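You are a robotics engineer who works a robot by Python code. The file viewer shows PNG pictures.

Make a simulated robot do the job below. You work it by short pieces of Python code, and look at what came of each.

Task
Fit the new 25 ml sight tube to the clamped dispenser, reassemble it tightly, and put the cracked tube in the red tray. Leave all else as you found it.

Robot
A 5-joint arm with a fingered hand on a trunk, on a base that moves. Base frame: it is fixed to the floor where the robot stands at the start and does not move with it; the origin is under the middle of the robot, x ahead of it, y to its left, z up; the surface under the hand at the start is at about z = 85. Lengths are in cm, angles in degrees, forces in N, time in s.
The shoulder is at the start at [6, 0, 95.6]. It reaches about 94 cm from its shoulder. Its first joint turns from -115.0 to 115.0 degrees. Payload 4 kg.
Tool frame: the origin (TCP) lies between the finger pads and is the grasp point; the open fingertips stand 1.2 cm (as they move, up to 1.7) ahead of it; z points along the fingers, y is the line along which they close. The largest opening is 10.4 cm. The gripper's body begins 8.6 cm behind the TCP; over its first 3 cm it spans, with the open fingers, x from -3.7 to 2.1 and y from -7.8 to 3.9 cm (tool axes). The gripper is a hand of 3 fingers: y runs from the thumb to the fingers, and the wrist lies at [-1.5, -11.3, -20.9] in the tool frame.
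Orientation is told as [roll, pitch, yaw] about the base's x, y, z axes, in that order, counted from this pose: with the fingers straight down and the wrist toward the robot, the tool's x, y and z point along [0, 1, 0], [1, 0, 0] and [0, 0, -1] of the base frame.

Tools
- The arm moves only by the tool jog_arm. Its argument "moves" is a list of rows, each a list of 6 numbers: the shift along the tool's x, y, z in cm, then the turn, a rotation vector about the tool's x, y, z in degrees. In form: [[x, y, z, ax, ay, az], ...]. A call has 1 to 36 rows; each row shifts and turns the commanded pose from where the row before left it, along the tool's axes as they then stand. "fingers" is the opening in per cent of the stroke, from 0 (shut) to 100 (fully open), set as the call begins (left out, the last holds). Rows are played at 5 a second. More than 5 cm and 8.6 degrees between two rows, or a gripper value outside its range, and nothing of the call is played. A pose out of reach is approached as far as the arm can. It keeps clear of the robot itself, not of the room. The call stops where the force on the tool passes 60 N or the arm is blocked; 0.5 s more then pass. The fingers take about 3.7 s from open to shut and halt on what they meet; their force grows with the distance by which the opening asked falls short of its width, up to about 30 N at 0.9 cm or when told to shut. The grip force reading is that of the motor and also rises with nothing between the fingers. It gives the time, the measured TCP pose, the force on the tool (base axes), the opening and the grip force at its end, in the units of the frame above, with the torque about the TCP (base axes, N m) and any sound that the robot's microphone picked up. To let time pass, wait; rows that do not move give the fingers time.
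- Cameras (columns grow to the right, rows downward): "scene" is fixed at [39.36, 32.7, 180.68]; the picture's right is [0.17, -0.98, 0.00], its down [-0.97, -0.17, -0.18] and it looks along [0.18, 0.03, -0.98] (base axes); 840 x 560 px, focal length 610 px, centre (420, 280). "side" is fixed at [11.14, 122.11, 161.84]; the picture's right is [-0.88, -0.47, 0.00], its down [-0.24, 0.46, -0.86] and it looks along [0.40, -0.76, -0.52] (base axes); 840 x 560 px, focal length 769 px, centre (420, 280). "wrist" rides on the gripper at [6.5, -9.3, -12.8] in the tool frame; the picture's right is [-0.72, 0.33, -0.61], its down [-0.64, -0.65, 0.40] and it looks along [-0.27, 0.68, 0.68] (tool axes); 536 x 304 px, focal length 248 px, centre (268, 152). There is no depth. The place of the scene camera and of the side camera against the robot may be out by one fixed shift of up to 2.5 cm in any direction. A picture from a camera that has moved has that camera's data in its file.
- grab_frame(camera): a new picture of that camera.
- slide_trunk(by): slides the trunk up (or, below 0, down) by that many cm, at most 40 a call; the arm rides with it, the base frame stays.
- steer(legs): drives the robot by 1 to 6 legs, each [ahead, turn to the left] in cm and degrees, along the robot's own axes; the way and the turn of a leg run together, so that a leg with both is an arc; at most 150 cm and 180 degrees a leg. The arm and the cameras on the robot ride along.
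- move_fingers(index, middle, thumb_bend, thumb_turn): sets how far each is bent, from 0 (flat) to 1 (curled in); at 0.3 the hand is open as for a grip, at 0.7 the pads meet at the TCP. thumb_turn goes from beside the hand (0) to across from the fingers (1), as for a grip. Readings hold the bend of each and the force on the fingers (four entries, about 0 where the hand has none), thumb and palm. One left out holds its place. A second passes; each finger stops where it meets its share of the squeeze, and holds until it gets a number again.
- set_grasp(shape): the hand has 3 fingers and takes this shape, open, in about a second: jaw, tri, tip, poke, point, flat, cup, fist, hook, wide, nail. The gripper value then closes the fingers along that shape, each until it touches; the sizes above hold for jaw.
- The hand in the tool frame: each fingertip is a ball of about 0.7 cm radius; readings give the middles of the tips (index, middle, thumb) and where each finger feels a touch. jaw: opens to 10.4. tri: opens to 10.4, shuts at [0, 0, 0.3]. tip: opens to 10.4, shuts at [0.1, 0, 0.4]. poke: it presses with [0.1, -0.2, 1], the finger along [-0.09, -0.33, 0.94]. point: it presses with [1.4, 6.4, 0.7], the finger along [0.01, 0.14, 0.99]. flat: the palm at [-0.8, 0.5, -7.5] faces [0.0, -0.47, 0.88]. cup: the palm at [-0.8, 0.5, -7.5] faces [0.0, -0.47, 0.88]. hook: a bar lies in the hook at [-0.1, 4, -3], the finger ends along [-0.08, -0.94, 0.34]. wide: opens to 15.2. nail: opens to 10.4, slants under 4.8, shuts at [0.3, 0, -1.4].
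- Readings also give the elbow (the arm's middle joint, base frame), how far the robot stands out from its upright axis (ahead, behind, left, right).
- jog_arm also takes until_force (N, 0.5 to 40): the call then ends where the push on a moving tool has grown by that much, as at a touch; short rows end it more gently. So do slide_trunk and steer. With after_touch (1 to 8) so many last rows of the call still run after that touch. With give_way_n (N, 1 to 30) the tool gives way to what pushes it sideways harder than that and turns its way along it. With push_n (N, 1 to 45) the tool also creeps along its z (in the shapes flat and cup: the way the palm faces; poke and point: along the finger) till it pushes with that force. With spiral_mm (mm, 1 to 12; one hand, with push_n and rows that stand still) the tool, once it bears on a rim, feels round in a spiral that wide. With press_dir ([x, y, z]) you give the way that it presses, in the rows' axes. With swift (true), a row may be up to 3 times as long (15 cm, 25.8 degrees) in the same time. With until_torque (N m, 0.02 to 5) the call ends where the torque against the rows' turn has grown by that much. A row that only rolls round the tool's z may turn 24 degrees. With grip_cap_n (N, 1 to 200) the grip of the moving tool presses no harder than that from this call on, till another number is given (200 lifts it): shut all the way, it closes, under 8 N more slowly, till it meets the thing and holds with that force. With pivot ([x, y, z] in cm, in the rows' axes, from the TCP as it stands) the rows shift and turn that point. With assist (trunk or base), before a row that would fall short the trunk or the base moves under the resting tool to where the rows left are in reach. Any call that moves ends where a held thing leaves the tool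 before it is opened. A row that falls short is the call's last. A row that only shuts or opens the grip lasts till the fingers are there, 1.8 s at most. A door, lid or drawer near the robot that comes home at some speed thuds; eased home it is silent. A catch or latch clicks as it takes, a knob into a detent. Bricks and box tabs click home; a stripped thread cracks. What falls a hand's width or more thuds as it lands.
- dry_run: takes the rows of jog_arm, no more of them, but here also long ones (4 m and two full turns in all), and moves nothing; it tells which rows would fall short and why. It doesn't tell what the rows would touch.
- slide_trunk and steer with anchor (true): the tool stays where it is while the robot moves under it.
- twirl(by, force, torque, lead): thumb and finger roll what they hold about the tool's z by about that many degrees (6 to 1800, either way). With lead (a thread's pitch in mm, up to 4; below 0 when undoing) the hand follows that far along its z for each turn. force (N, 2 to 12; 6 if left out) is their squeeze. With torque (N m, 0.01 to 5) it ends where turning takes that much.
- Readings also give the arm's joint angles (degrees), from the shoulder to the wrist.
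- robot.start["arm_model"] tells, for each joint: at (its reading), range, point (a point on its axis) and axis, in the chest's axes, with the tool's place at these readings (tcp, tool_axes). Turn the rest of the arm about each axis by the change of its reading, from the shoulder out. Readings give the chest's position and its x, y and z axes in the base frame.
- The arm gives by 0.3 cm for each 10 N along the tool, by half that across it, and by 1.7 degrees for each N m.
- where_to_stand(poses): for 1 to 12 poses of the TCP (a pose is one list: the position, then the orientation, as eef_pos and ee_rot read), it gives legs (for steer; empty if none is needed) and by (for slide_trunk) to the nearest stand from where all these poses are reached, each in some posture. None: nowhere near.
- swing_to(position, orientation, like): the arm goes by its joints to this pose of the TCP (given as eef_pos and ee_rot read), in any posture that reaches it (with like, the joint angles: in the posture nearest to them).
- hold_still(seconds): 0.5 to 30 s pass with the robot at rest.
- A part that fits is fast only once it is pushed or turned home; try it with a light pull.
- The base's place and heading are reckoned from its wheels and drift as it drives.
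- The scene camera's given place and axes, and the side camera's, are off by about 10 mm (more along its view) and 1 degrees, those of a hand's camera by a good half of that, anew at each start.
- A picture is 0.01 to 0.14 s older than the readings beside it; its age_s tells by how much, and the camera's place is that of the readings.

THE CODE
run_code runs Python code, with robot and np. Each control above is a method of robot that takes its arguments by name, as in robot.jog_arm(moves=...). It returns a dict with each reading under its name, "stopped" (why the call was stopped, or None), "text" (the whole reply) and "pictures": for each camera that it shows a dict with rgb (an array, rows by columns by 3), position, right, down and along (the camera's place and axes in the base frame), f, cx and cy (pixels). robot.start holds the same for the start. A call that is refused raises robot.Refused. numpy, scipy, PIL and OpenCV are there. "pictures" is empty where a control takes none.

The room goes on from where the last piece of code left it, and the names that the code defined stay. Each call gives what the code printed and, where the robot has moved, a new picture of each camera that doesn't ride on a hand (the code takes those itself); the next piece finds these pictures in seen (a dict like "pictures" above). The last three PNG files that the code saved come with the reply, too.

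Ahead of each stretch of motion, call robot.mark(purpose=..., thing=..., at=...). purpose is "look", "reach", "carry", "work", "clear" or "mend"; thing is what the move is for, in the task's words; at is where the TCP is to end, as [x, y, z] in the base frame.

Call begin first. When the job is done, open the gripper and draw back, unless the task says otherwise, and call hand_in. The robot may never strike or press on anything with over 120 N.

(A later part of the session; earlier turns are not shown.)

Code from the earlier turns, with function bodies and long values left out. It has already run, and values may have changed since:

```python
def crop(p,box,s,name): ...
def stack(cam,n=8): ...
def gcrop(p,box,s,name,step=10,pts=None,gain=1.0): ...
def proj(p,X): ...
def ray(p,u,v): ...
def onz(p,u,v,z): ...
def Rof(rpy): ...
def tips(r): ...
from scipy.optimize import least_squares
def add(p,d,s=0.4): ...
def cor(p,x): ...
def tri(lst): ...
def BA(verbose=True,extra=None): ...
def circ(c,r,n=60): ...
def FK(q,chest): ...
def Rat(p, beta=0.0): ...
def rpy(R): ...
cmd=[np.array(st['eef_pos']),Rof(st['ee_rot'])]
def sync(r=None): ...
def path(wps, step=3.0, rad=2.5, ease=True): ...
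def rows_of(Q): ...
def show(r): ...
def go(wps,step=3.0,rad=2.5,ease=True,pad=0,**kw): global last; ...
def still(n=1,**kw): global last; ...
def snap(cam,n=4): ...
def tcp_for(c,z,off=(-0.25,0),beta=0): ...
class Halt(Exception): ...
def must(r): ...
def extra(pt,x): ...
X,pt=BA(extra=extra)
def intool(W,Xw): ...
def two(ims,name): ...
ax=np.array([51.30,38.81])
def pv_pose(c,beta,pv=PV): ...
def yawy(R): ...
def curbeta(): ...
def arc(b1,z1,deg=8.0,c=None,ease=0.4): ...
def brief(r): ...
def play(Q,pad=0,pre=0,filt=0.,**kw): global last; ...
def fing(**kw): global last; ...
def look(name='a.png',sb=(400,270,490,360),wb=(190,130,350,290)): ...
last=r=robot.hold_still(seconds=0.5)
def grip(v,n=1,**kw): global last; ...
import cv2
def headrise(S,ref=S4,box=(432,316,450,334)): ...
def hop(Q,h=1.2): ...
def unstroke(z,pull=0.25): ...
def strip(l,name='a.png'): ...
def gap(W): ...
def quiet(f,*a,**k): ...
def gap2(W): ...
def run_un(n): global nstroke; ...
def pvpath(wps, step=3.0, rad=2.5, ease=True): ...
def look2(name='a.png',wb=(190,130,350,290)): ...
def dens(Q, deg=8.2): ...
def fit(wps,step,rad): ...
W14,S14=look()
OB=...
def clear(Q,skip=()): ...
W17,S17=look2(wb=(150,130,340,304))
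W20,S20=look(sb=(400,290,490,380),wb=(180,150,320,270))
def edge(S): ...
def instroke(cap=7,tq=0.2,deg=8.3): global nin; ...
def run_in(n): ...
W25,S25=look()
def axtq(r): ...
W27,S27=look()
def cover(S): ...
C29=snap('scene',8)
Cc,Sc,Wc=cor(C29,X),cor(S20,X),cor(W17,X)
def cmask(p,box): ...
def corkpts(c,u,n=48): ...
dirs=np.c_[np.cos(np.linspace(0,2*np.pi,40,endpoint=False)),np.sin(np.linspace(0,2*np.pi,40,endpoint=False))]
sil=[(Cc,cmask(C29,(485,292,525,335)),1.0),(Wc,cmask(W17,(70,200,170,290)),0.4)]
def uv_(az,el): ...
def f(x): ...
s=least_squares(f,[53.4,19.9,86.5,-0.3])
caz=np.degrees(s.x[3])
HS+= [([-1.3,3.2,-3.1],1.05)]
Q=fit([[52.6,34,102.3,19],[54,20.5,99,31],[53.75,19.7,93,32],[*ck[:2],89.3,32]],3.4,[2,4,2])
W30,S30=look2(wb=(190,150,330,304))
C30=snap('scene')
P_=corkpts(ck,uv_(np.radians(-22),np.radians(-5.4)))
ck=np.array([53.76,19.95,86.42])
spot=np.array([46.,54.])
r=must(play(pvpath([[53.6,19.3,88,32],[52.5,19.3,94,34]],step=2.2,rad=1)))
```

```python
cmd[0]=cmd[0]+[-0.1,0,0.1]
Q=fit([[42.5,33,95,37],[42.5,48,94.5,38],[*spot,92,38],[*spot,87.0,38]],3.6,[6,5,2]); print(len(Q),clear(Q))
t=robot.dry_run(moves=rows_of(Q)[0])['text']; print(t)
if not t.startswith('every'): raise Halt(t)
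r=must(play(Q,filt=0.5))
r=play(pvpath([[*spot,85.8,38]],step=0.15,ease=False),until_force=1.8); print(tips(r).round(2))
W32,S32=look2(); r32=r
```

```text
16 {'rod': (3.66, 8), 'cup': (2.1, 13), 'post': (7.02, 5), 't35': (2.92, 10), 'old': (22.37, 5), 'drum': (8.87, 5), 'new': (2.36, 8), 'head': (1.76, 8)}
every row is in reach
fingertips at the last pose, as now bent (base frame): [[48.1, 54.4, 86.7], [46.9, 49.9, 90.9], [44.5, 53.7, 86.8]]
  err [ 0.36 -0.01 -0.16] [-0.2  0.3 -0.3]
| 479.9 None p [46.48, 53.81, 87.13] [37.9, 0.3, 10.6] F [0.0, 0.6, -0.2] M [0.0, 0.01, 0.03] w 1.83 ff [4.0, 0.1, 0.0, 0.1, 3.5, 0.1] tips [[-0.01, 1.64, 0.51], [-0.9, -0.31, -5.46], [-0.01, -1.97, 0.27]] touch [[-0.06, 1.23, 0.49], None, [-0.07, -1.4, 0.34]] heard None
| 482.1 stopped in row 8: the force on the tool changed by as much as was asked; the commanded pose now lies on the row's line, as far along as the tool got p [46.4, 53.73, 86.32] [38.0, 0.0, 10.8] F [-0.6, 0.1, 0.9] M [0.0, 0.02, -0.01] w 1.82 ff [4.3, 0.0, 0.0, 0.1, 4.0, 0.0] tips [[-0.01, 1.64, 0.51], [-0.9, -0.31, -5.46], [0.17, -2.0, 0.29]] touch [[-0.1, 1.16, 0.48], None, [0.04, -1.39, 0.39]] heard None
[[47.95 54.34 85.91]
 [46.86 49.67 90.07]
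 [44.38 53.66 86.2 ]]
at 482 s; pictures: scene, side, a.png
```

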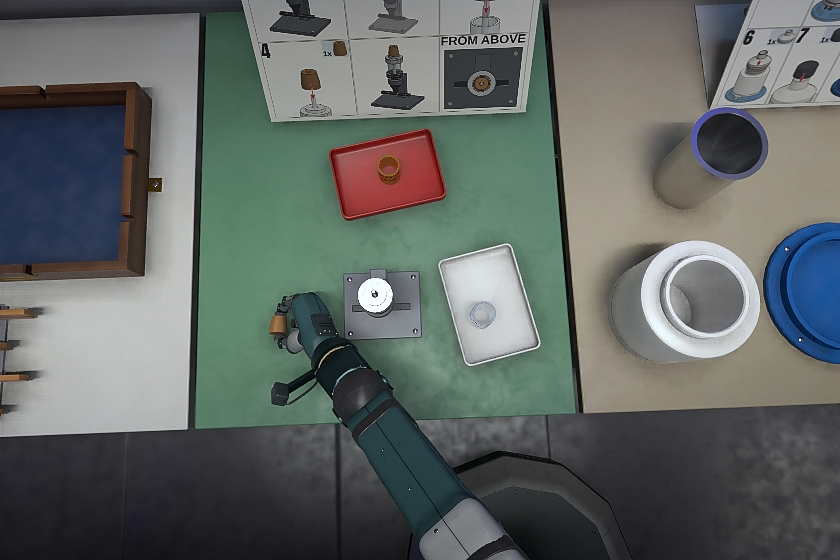

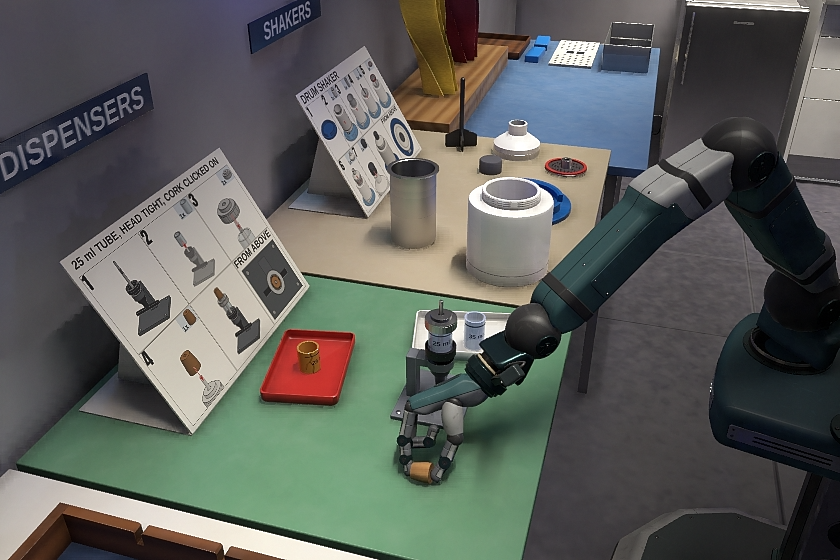

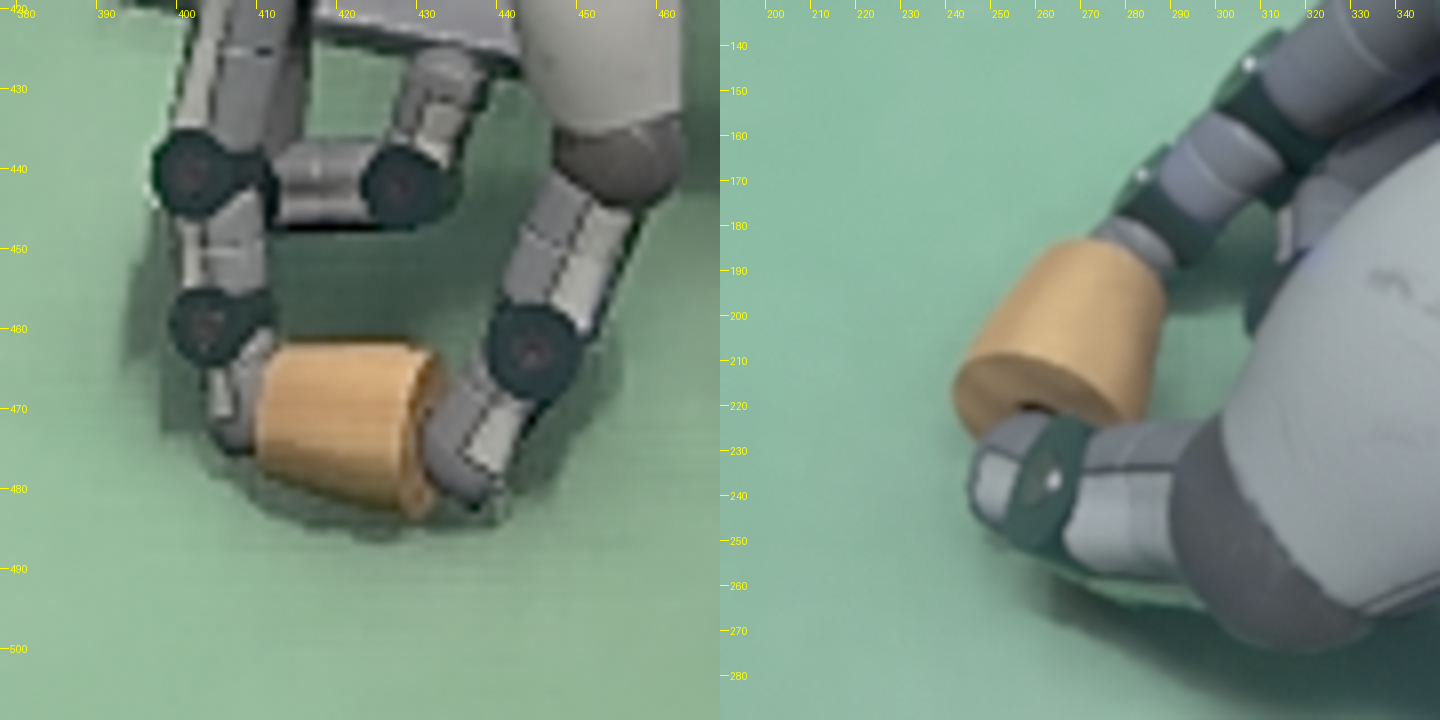

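```python
r=must(grip(50)); 
cmd[0]=0.5*(np.array(r['eef_pos'])+r32['eef_pos']); cmd[1]=Rat(cmd[0],38)
W33,S33=look2(); C33=snap('scene'); r33=r
CK=dict(L=2.7,rb=1.33,rt=1.05)
def corkpts(c,u,n=48):
    u=u/np.linalg.norm(u); e1=np.cross(u,[0.3,0.5,0.81]); e1/=np.linalg.norm(e1); e2=np.cross(u,e1); t=np.linspace(0,2*np.pi,n,endpoint=False)[:,None]
    ring=np.cos(t)*e1+np.sin(t)*e2
    return np.vstack([c-CK['L']/2*u+CK['rb']*ring,c+CK['L']/2*u+CK['rt']*ring])
def cmask(p,c,h):
    u=proj(p,c).astype(int); box=(u[0]-h,u[1]-h,u[0]+h,u[1]+h)
    a=np.asarray(p['rgb'],np.float32)[box[1]:box[3],box[0]:box[2]]; s=8
    a=cv2.resize(a,None,fx=s,fy=s,interpolation=cv2.INTER_LINEAR)
    m=((a[...,0]-a[...,1])>6).astype(np.uint8)&((a[...,0]-a[...,2])>22).astype(np.uint8)
    c=max(cv2.findContours(m,cv2.RETR_EXTERNAL,cv2.CHAIN_APPROX_NONE)[0],key=cv2.contourArea)[:,0]
    return (c+0.5)/s+box[:2]
c0=np.array([46.2,54,86.1]); Cc,Sc,Wc=cor(C33,X),cor(S33,X),cor(W33,X)
sil=[(Cc,cmask(Cc,c0,25),1.0),(Sc,cmask(Sc,c0,28),1.0),(Wc,cmask(Wc,c0,45),0.7)]
def f(x):
    CK.update(L=x[4],rb=x[5],rt=x[6]); P_=corkpts(x[:3],uv_(x[3],x[7]))
    return np.concatenate([w*((proj(p,P_)@dirs.T).max(0)-(s@dirs.T).max(0)) for p,s,w in sil])
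s=least_squares(f,[*c0,0.15,2.7,1.33,1.05,-0.1]); f(s.x); ck=s.x[:3]; caz=np.degrees(s.x[3]); print(ck,caz,np.degrees(s.x[7]),CK,np.abs(s.fun).max())
P_=np.vstack([corkpts(ck,uv_(s.x[3],s.x[7])),tips(r)])
u=proj(Cc,ck).astype(int); v=proj(Sc,ck).astype(int)
two([gcrop(C33,(u[0]-30,u[1]-30,u[0]+30,u[1]+30),8,None,pts=proj(Cc,P_)),gcrop(S33,(v[0]-35,v[1]-30,v[0]+35,v[1]+30),8,None,pts=proj(Sc,P_)),gcrop(W33,(220,160,310,260),4.8,None,pts=proj(Wc,P_))],'b.png')
print([(b,round(yawy(pv_pose(ck,b)[1]),1)) for b in(-35,-40,-45,-50)])
```

```text
| 483.7 None p [46.39, 53.75, 86.3] [38.0, 0.0, 10.8] F [0.01, -0.24, 0.77] M [-0.02, 0.04, 0.03] w 5.23 ff [0.0, 0.0, 0.0, 0.1, 0.0, 0.1] tips [[-0.03, 3.38, 0.43], [-0.86, -0.29, -4.67], [-0.04, -3.41, 0.25]] touch None heard None
[46.38666806 54.14277246 86.20006722] 9.217848396240177 -6.4475881181983015 {'L': np.float64(2.6005043864129176), 'rb': np.float64(1.2983594221951242), 'rt': np.float64(0.9406296303875796)} 1.794282564121204
[(-35, np.float64(92.2)), (-40, np.float64(95.6)), (-45, np.float64(98.6)), (-50, np.float64(101.1))]
at 484 s; pictures: scene, side, a.png, b.png
```

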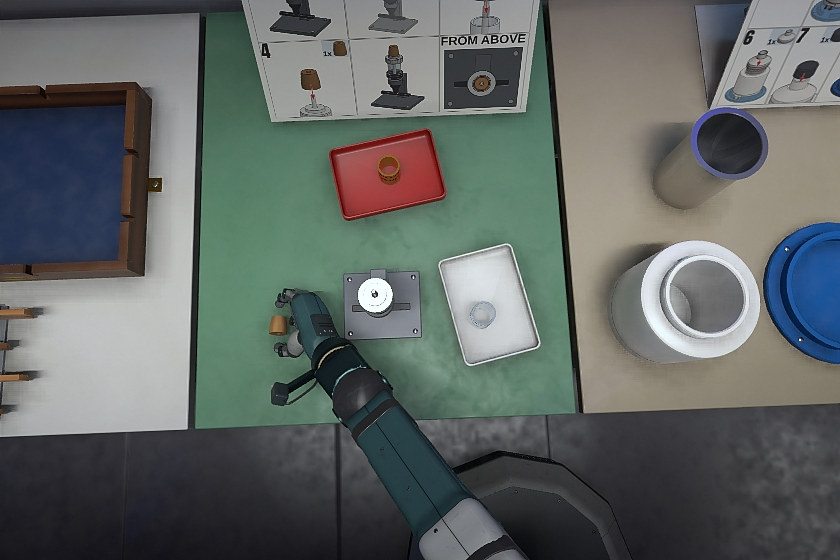

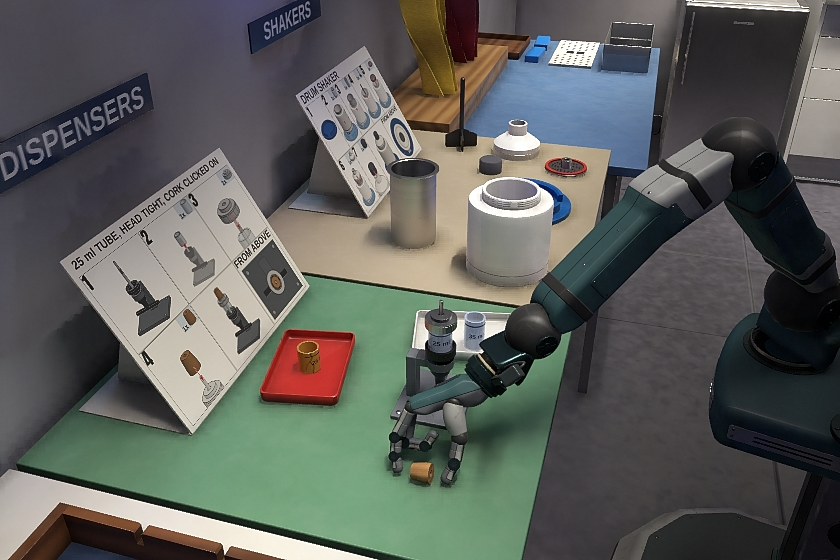

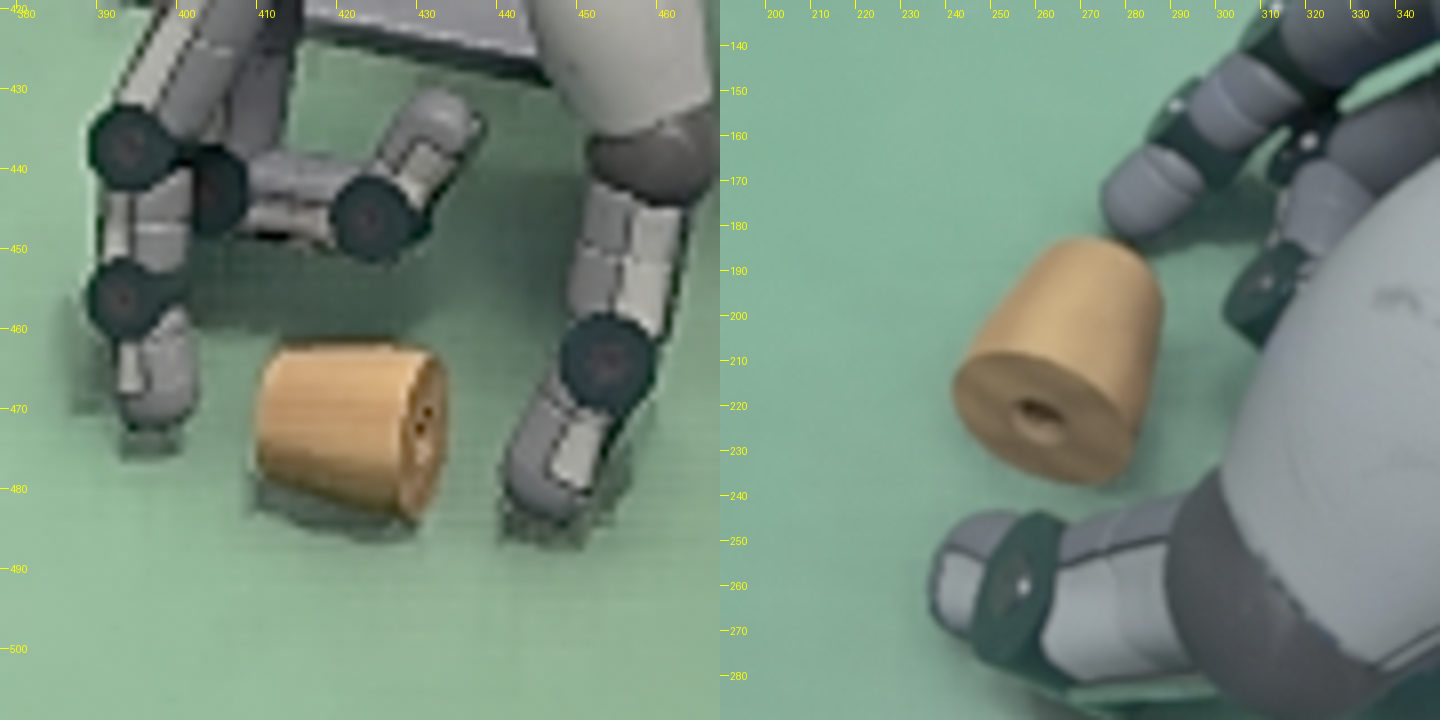

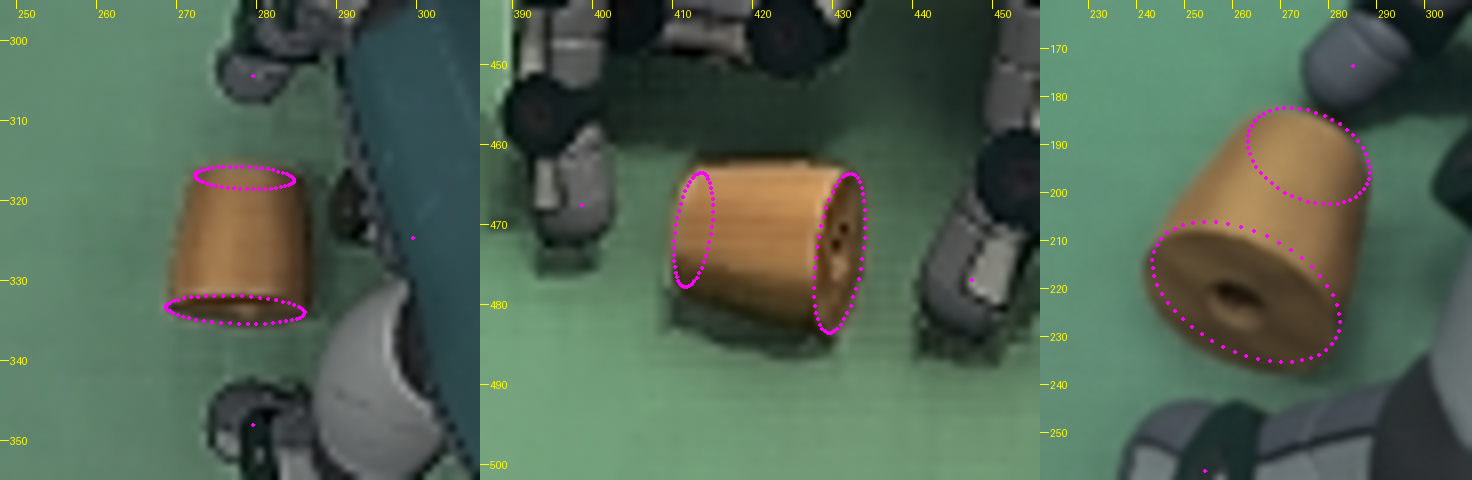

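```python
ck=np.array([46.33,54.1,86.2])
robot.mark(purpose='mend',thing='fallen cork: grip it across and turn it upright',at=[float(v) for v in pv_pose(ck,-46)[0]])
Q=arc(-46,86.25,deg=8.3,c=ck[:2],ease=0.3); Q[:,2]+=0.6*np.sin(np.pi*np.arange(1,len(Q)+1)/len(Q))**0.5
Q[-1]=np.r_[pv_pose([*ck[:2],86.25],-46)[0],-46]
r=must(play(Q,filt=0.5))
def corkfit(Cp,Sp,Wp,c0,az,el):
    Cc,Sc,Wc=cor(Cp,X),cor(Sp,X),cor(Wp,X); P_=np.vstack([corkpts(np.array(c0),uv_(np.radians(az),np.radians(el))),tips(last)])
    u=proj(Cc,c0).astype(int); v=proj(Sc,c0).astype(int)
    two([gcrop(Cp,(u[0]-32,u[1]-30,u[0]+32,u[1]+30),8,None,pts=proj(Cc,P_),gain=1.3),gcrop(Sp,(v[0]-30,v[1]-30,v[0]+30,v[1]+30),8,None,pts=proj(Sc,P_),gain=1.3),gcrop(Wp,(220,160,310,270),4.4,None,pts=proj(Wc,P_),gain=1.3)],'b.png')
W34,S34,C34=snap('wrist'),snap('side'),snap('scene'); corkfit(C34,S34,W34,ck,9.2,-6.4); print(tips(r).round(2),tips(r)[[0,2]].mean(0))
```

```text
err [-0.12  0.06  0.01] [-0.1 -0.   0.3]
| 488.2 None p [45.94, 54.2, 86.49] [-46.0, 0.1, 99.4] F [0.8, -0.3, -0.4] M [-0.01, -0.03, -0.02] w 5.22 ff [0.0, 0.1, 0.1, 0.1, 0.0, 0.0] tips [[-0.03, 3.38, 0.43], [-0.86, -0.29, -4.67], [-0.06, -3.4, 0.22]] touch None heard None
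[[45.71 57.59 86.21]
 [43.26 53.47 90.35]
 [46.69 50.88 86.39]] [46.20317446 54.23309003 86.29662407]
at 488 s; pictures: scene, side, b.png
```

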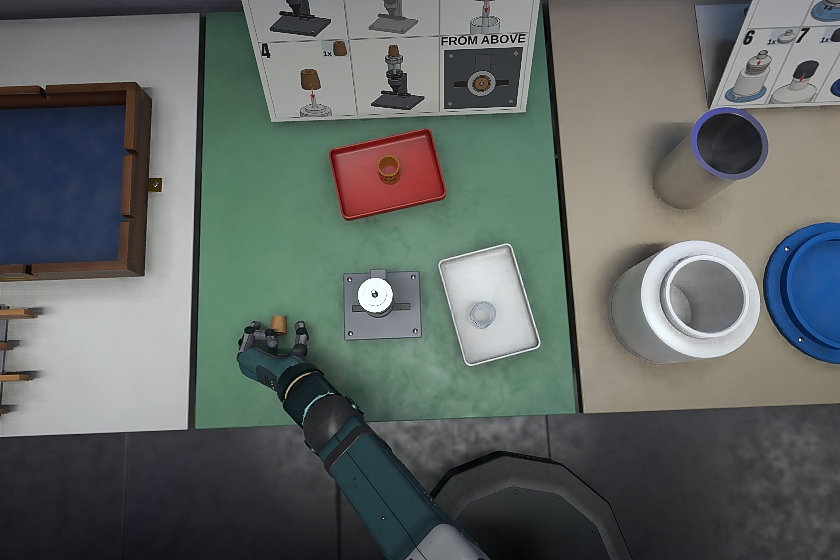

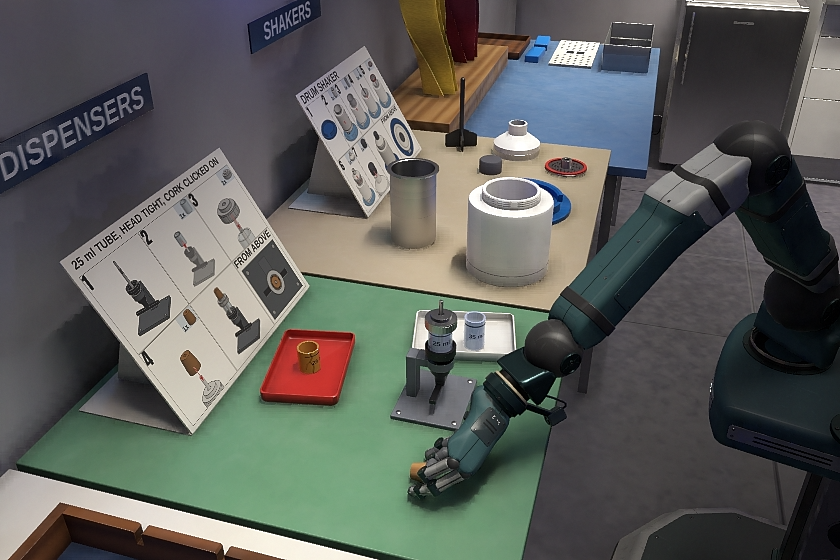

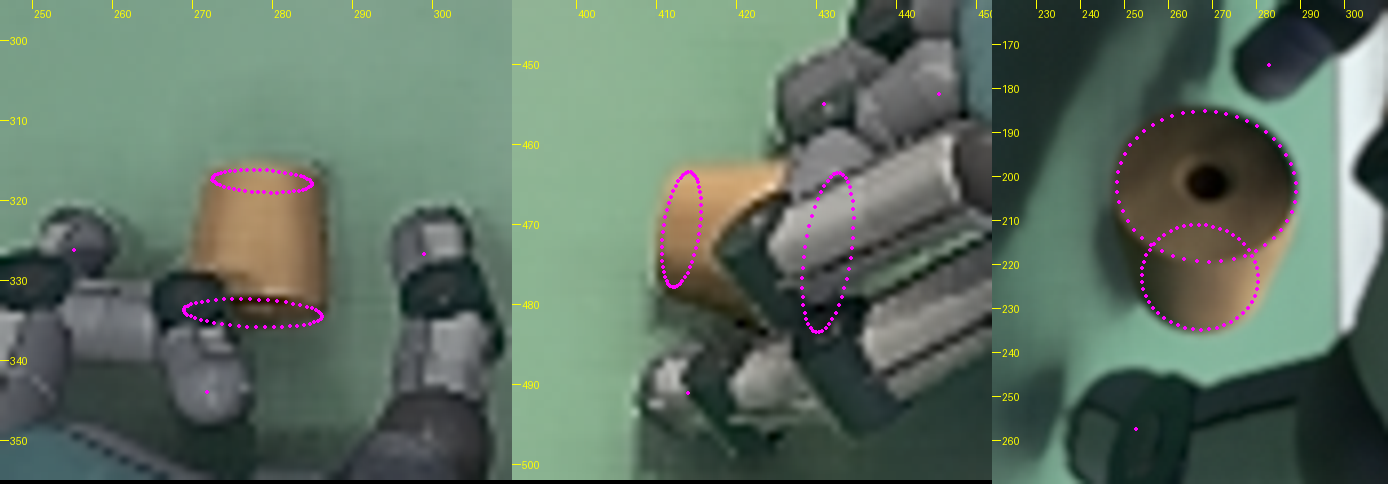

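```python
r=must(grip(0,grip_cap_n=5)); print(tips(r).round(2))
if not(1.4<r['width']<2.9): raise Halt('grip')
Wg,Sg=look2('c.png')
Q=arc(52,86.22,deg=6.5,c=ck[:2],ease=0.3); print(len(Q),clear(Q))
r=must(play(Q)); print(tips(r).round(2))
W35,S35=look2(); C35=snap('scene'); r35=r
corkfit(C35,S35,W35,tips(r)[[0,2]].mean(0),yawy(cmd[1])-90,-6.4)
```

```text
| 490.5 None p [45.94, 54.19, 86.5] [-46.0, 0.1, 99.3] F [-0.02, 0.08, -0.05] M [-0.02, 0.03, 0.0] w 2.13 ff [3.8, 0.1, 0.0, 0.0, 4.1, 0.1] tips [[0.09, 1.4, 0.4], [-0.9, -0.33, -4.96], [0.06, -2.02, 0.25]] touch [[0.05, 0.93, 0.33], None, [-0.03, -1.5, 0.15]] heard None
[[45.94 55.61 86.15]
 [43.09 53.4  90.59]
 [46.4  52.22 86.29]]
25 {'rod': (5.49, 3), 'cup': (3.67, 5), 'post': (6.13, 5), 't35': (15.4, 3), 'old': (21.95, 5), 'drum': (32.15, 2), 'new': (4.25, 3), 'head': (3.59, 3)}
  err [-0.09  0.19  0.03] [0.2 0.  0.1]
| 495.9 None p [46.34, 54.03, 86.48] [52.2, 0.0, 3.6] F [-1.0, 0.5, 1.2] M [0.01, -0.05, -0.04] w 1.83 ff [4.1, 0.0, 0.0, 0.1, 4.5, 0.0] tips [[-0.03, 1.29, 0.38], [-0.87, -0.32, -5.73], [0.06, -2.02, 0.25]] touch [[-0.01, 0.82, 0.32], None, [0.09, -1.39, 0.3]] heard None
[[47.61 54.39 86.22]
 [46.34 48.96 89.3 ]
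 [44.31 54.14 86.37]]
at 496 s; pictures: scene, side, c.png, a.png, b.png
```

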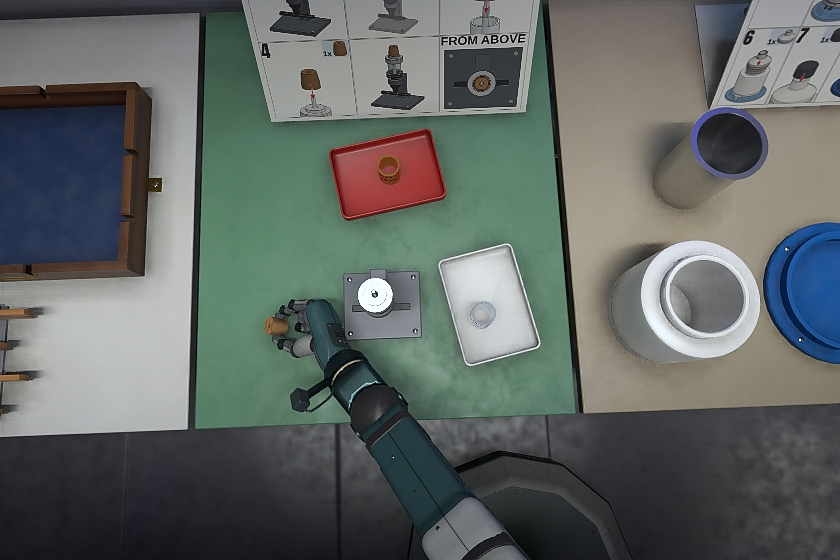

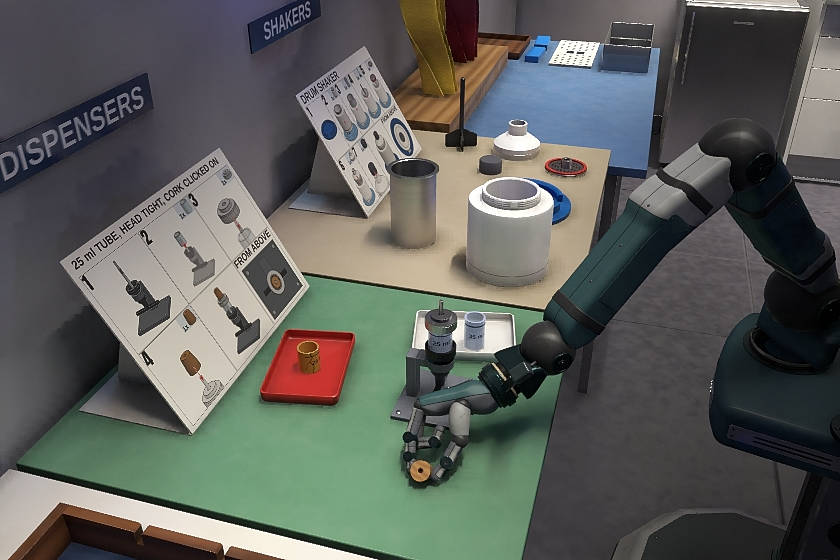

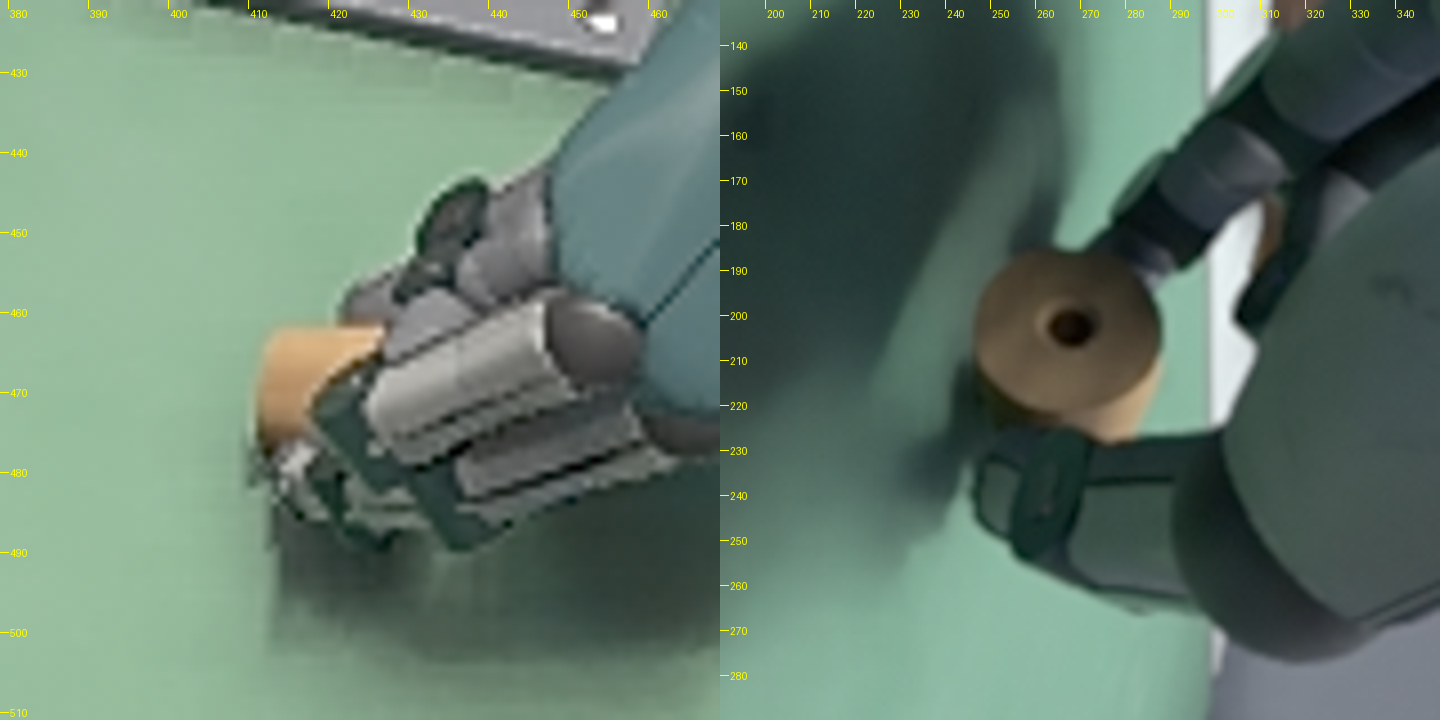

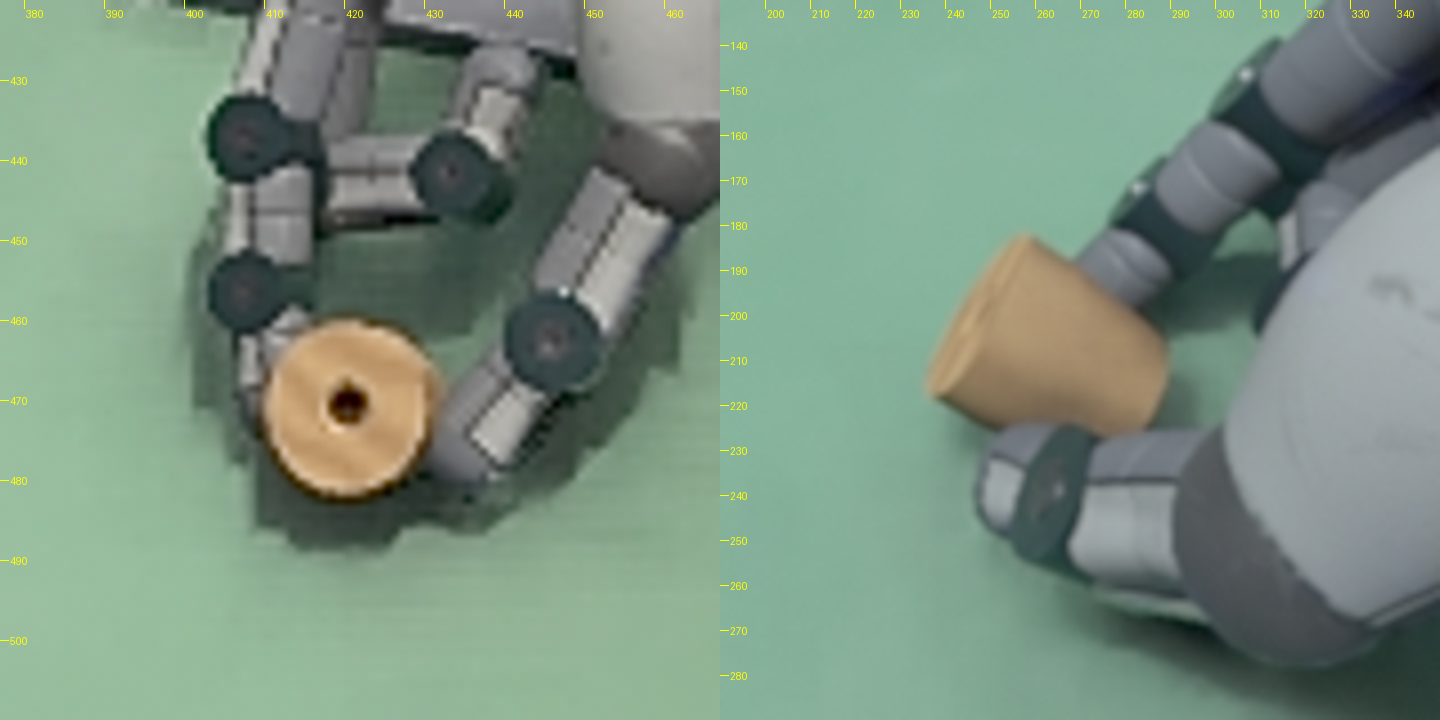

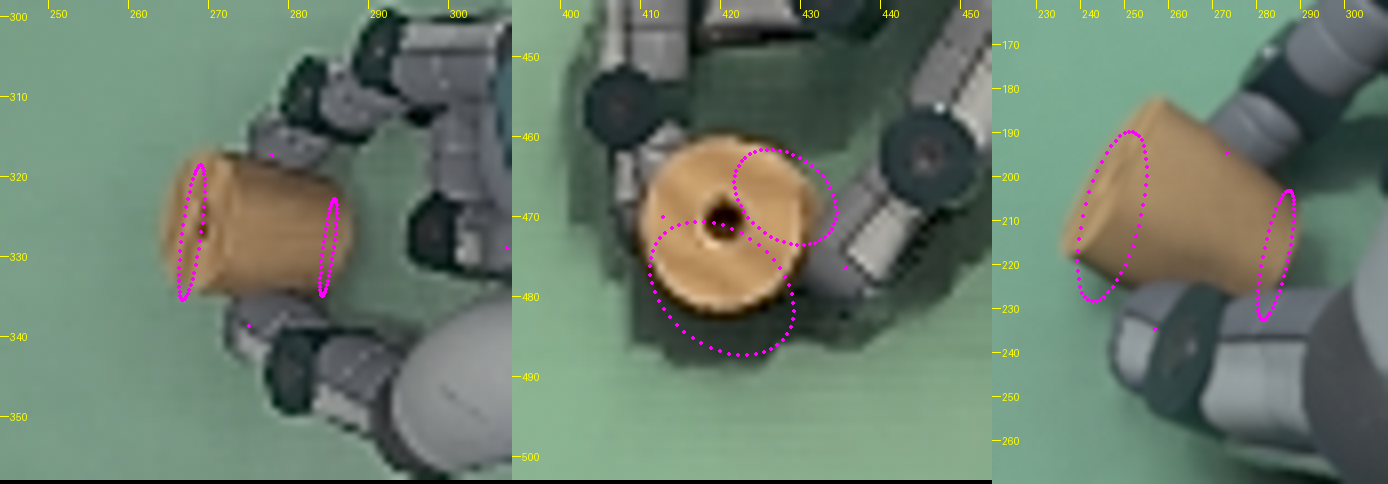

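```python
CK.update(L=2.65,rb=1.35,rt=1.02)
Cc,Sc,Wc=cor(C35,X),cor(S35,X),cor(W35,X); c0=np.array([46,54.3,86.6])
bot=tri([(Cc,268.7,325.6),(Sc,420.4,470.7),(Wc,246.6,200.3)]); print('bottom',bot,intool(W35,bot))
sil=[(Cc,cmask(Cc,c0,25),1.0),(Sc,cmask(Sc,c0,28),1.0),(Wc,cmask(Wc,c0,45),0.7)]
def fitcork(sil,c0,az,el):
    def f(x):
        P_=corkpts(x[:3],uv_(x[3],x[4]))
        return np.concatenate([w*((proj(p,P_)@dirs.T).max(0)-(s@dirs.T).max(0)+dirs@x[5+2*i:7+2*i]) for i,(p,s,w) in enumerate(sil)]+[x[5:]*1.0])
    s=least_squares(f,np.r_[c0,np.radians([az,el]),np.zeros(2*len(sil))],loss='cauchy',f_scale=0.5); return s.x[:3],np.degrees(s.x[3]),np.degrees(s.x[4])
c,az,el=fitcork(sil,c0,-80,-30); print(c,az,el)
ut=W35['R'].T@uv_(*np.radians([az,el])); ct=intool(W35,c); print('in tool',ct,ut,'beta',np.degrees(np.arctan2(ut[0],-ut[2])),'y tilt',np.degrees(np.arcsin(ut[1])))
e=np.cross([0,1,0],ut); e/=np.linalg.norm(e)
for t in (r35['fingertips'][0],r35['fingertips'][2],r35['touch'][0],r35['touch'][2]): d=np.array(t)-ct; print('along',round(d@ut,2),'across',round(d@e,2),'y',round(d@np.cross(ut,e),2))
corkfit(C35,S35,W35,c,az,el)
```

```text
bottom [45.96601197 55.24743231 87.54758907] [ 1.60265413 -0.29680684  0.32428429]
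[46.17377501 54.43932195 86.33118812] -87.25629642358024 -41.532408273931026
in tool [ 0.13919394 -0.14019545  0.42224456] [-0.98266642 -0.01118727 -0.18504473] beta -79.33558438355549 y tilt -0.6409965729090805
along 0.16 across -0.01 y 1.43
along 0.13 across -0.15 y -1.88
along 0.15 across -0.07 y 0.96
along 0.08 across -0.11 y -1.25
at 496 s; pictures: b.png
```

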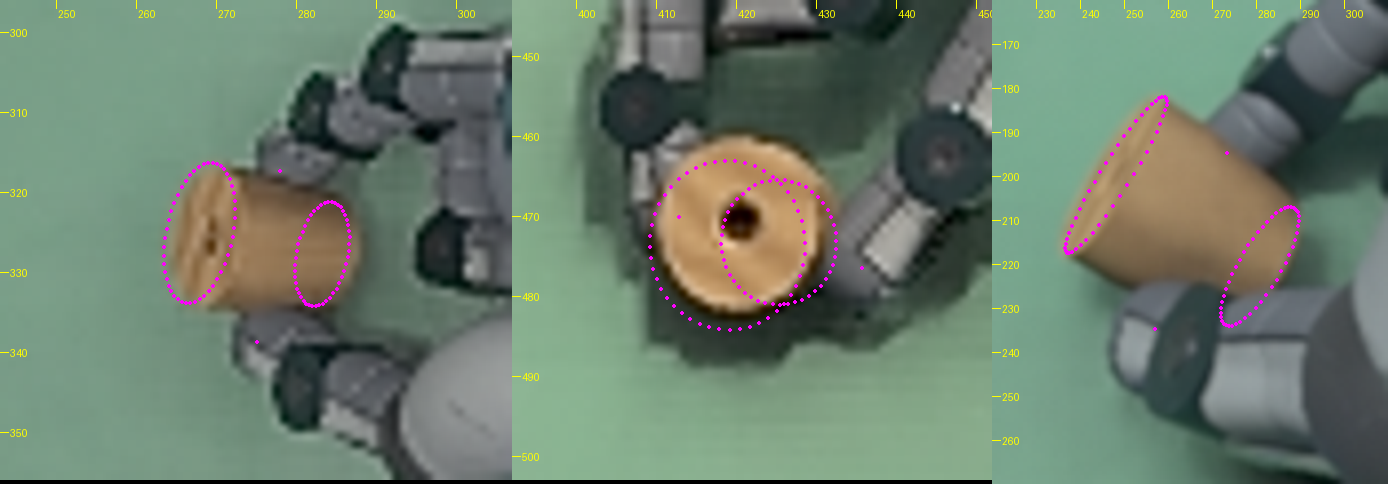

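```python
robot.mark(purpose='carry',thing='cork: turn it upright and put it on the rod',at=[float(v) for v in pv_pose([*ax,102.6],-80)[0]])
Q=arc(-48,89.5,deg=8.3,c=ck[:2],ease=0.3); n=len(Q)
Q[:,2]+=np.interp(np.arange(1,n+1),[0,2,n],[0,1.4,0])
r=must(play(Q,filt=0.4)); r36=r
W36,S36=look2(); C36=snap('scene')
two([gcrop(s,(220,165,310,260),7,None,gain=1.4) for s in(W35,W36)],'b.png')
Q=fit([[47,53,100,-68],[48.5,49,106.5,-78],[*ax,106.5,-80],[*ax,105.5,-80]],3.0,[3,3,0.8]); print(len(Q),clear(Q),robot.dry_run(moves=rows_of(Q)[0])['text'])
```

```text
err [-0.09  0.06  0.04] [ 0.1 -0.1  0.2]
| 500.6 None p [45.96, 54.19, 89.76] [-48.1, -0.1, 100.3] F [-0.5, -0.6, 0.3] M [0.01, 0.0, 0.03] w 1.9 ff [4.8, 0.1, 0.0, 0.1, 4.8, 0.1] tips [[0.04, 1.41, 0.43], [-0.87, -0.32, -5.73], [0.01, -1.91, 0.16]] touch [[0.09, 0.89, 0.44], None, [0.05, -1.41, 0.25]] heard None
13 {'rod': (2.4, 11), 'cup': (8.83, 7), 'post': (11.08, 11), 't35': (14.32, 0), 'old': (25.39, 11), 'drum': (26.36, 0), 'new': (5.89, 11), 'head': (3.71, 11)} every row is in reach
fingertips at the last pose, as now bent (base frame): [[51.0, 40.4, 105.5], [45.3, 38.1, 107.3], [51.1, 37.0, 105.5]]
at 501 s; pictures: scene, side, a.png, b.png
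```

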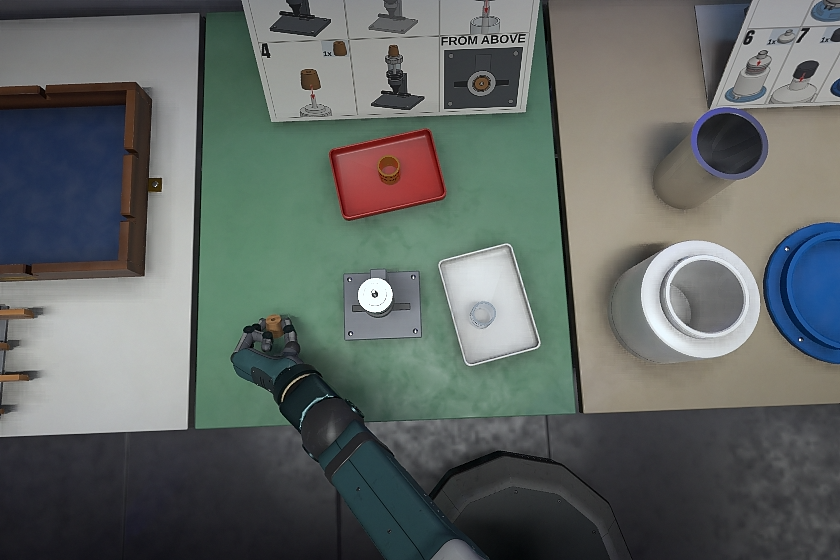

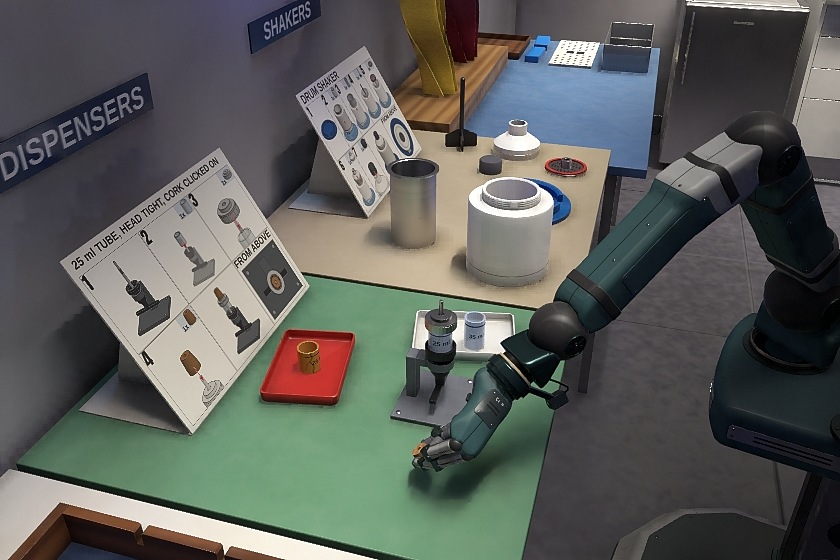

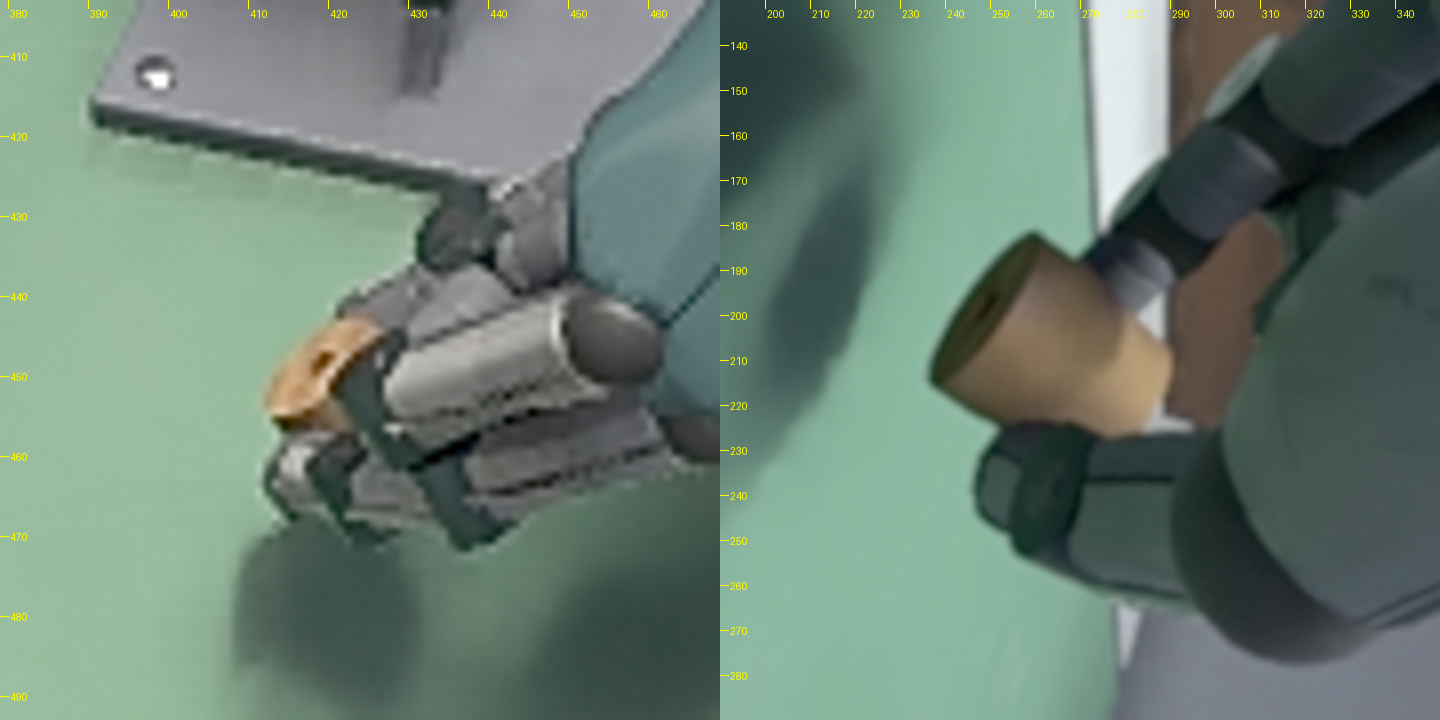

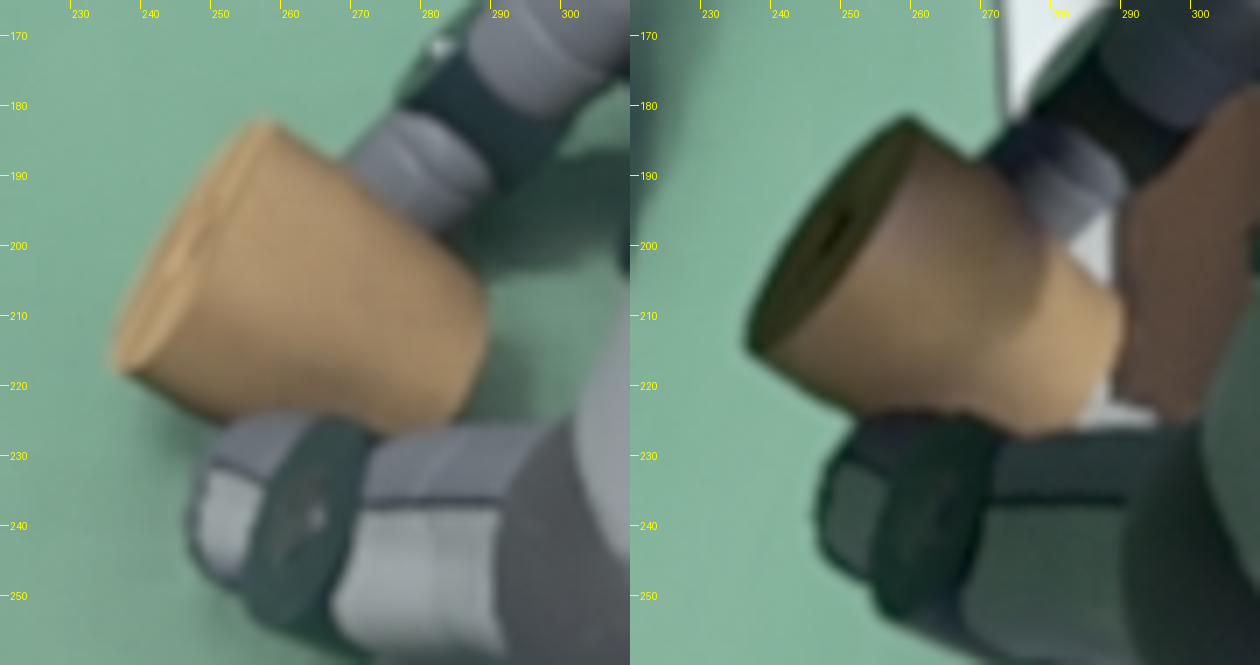

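```python
Cc,Sc,Wc=cor(C36,X),cor(S36,X),cor(W36,X)
two([gcrop(C36,(255,305,295,340),16,None,gain=1.3),gcrop(S36,(402,432,442,467),16,None,gain=1.2)],'a.png')
gcrop(W36,(228,172,298,236),14,'b.png',gain=2.0)
```

```text
at 501 s; pictures: a.png, b.png
```

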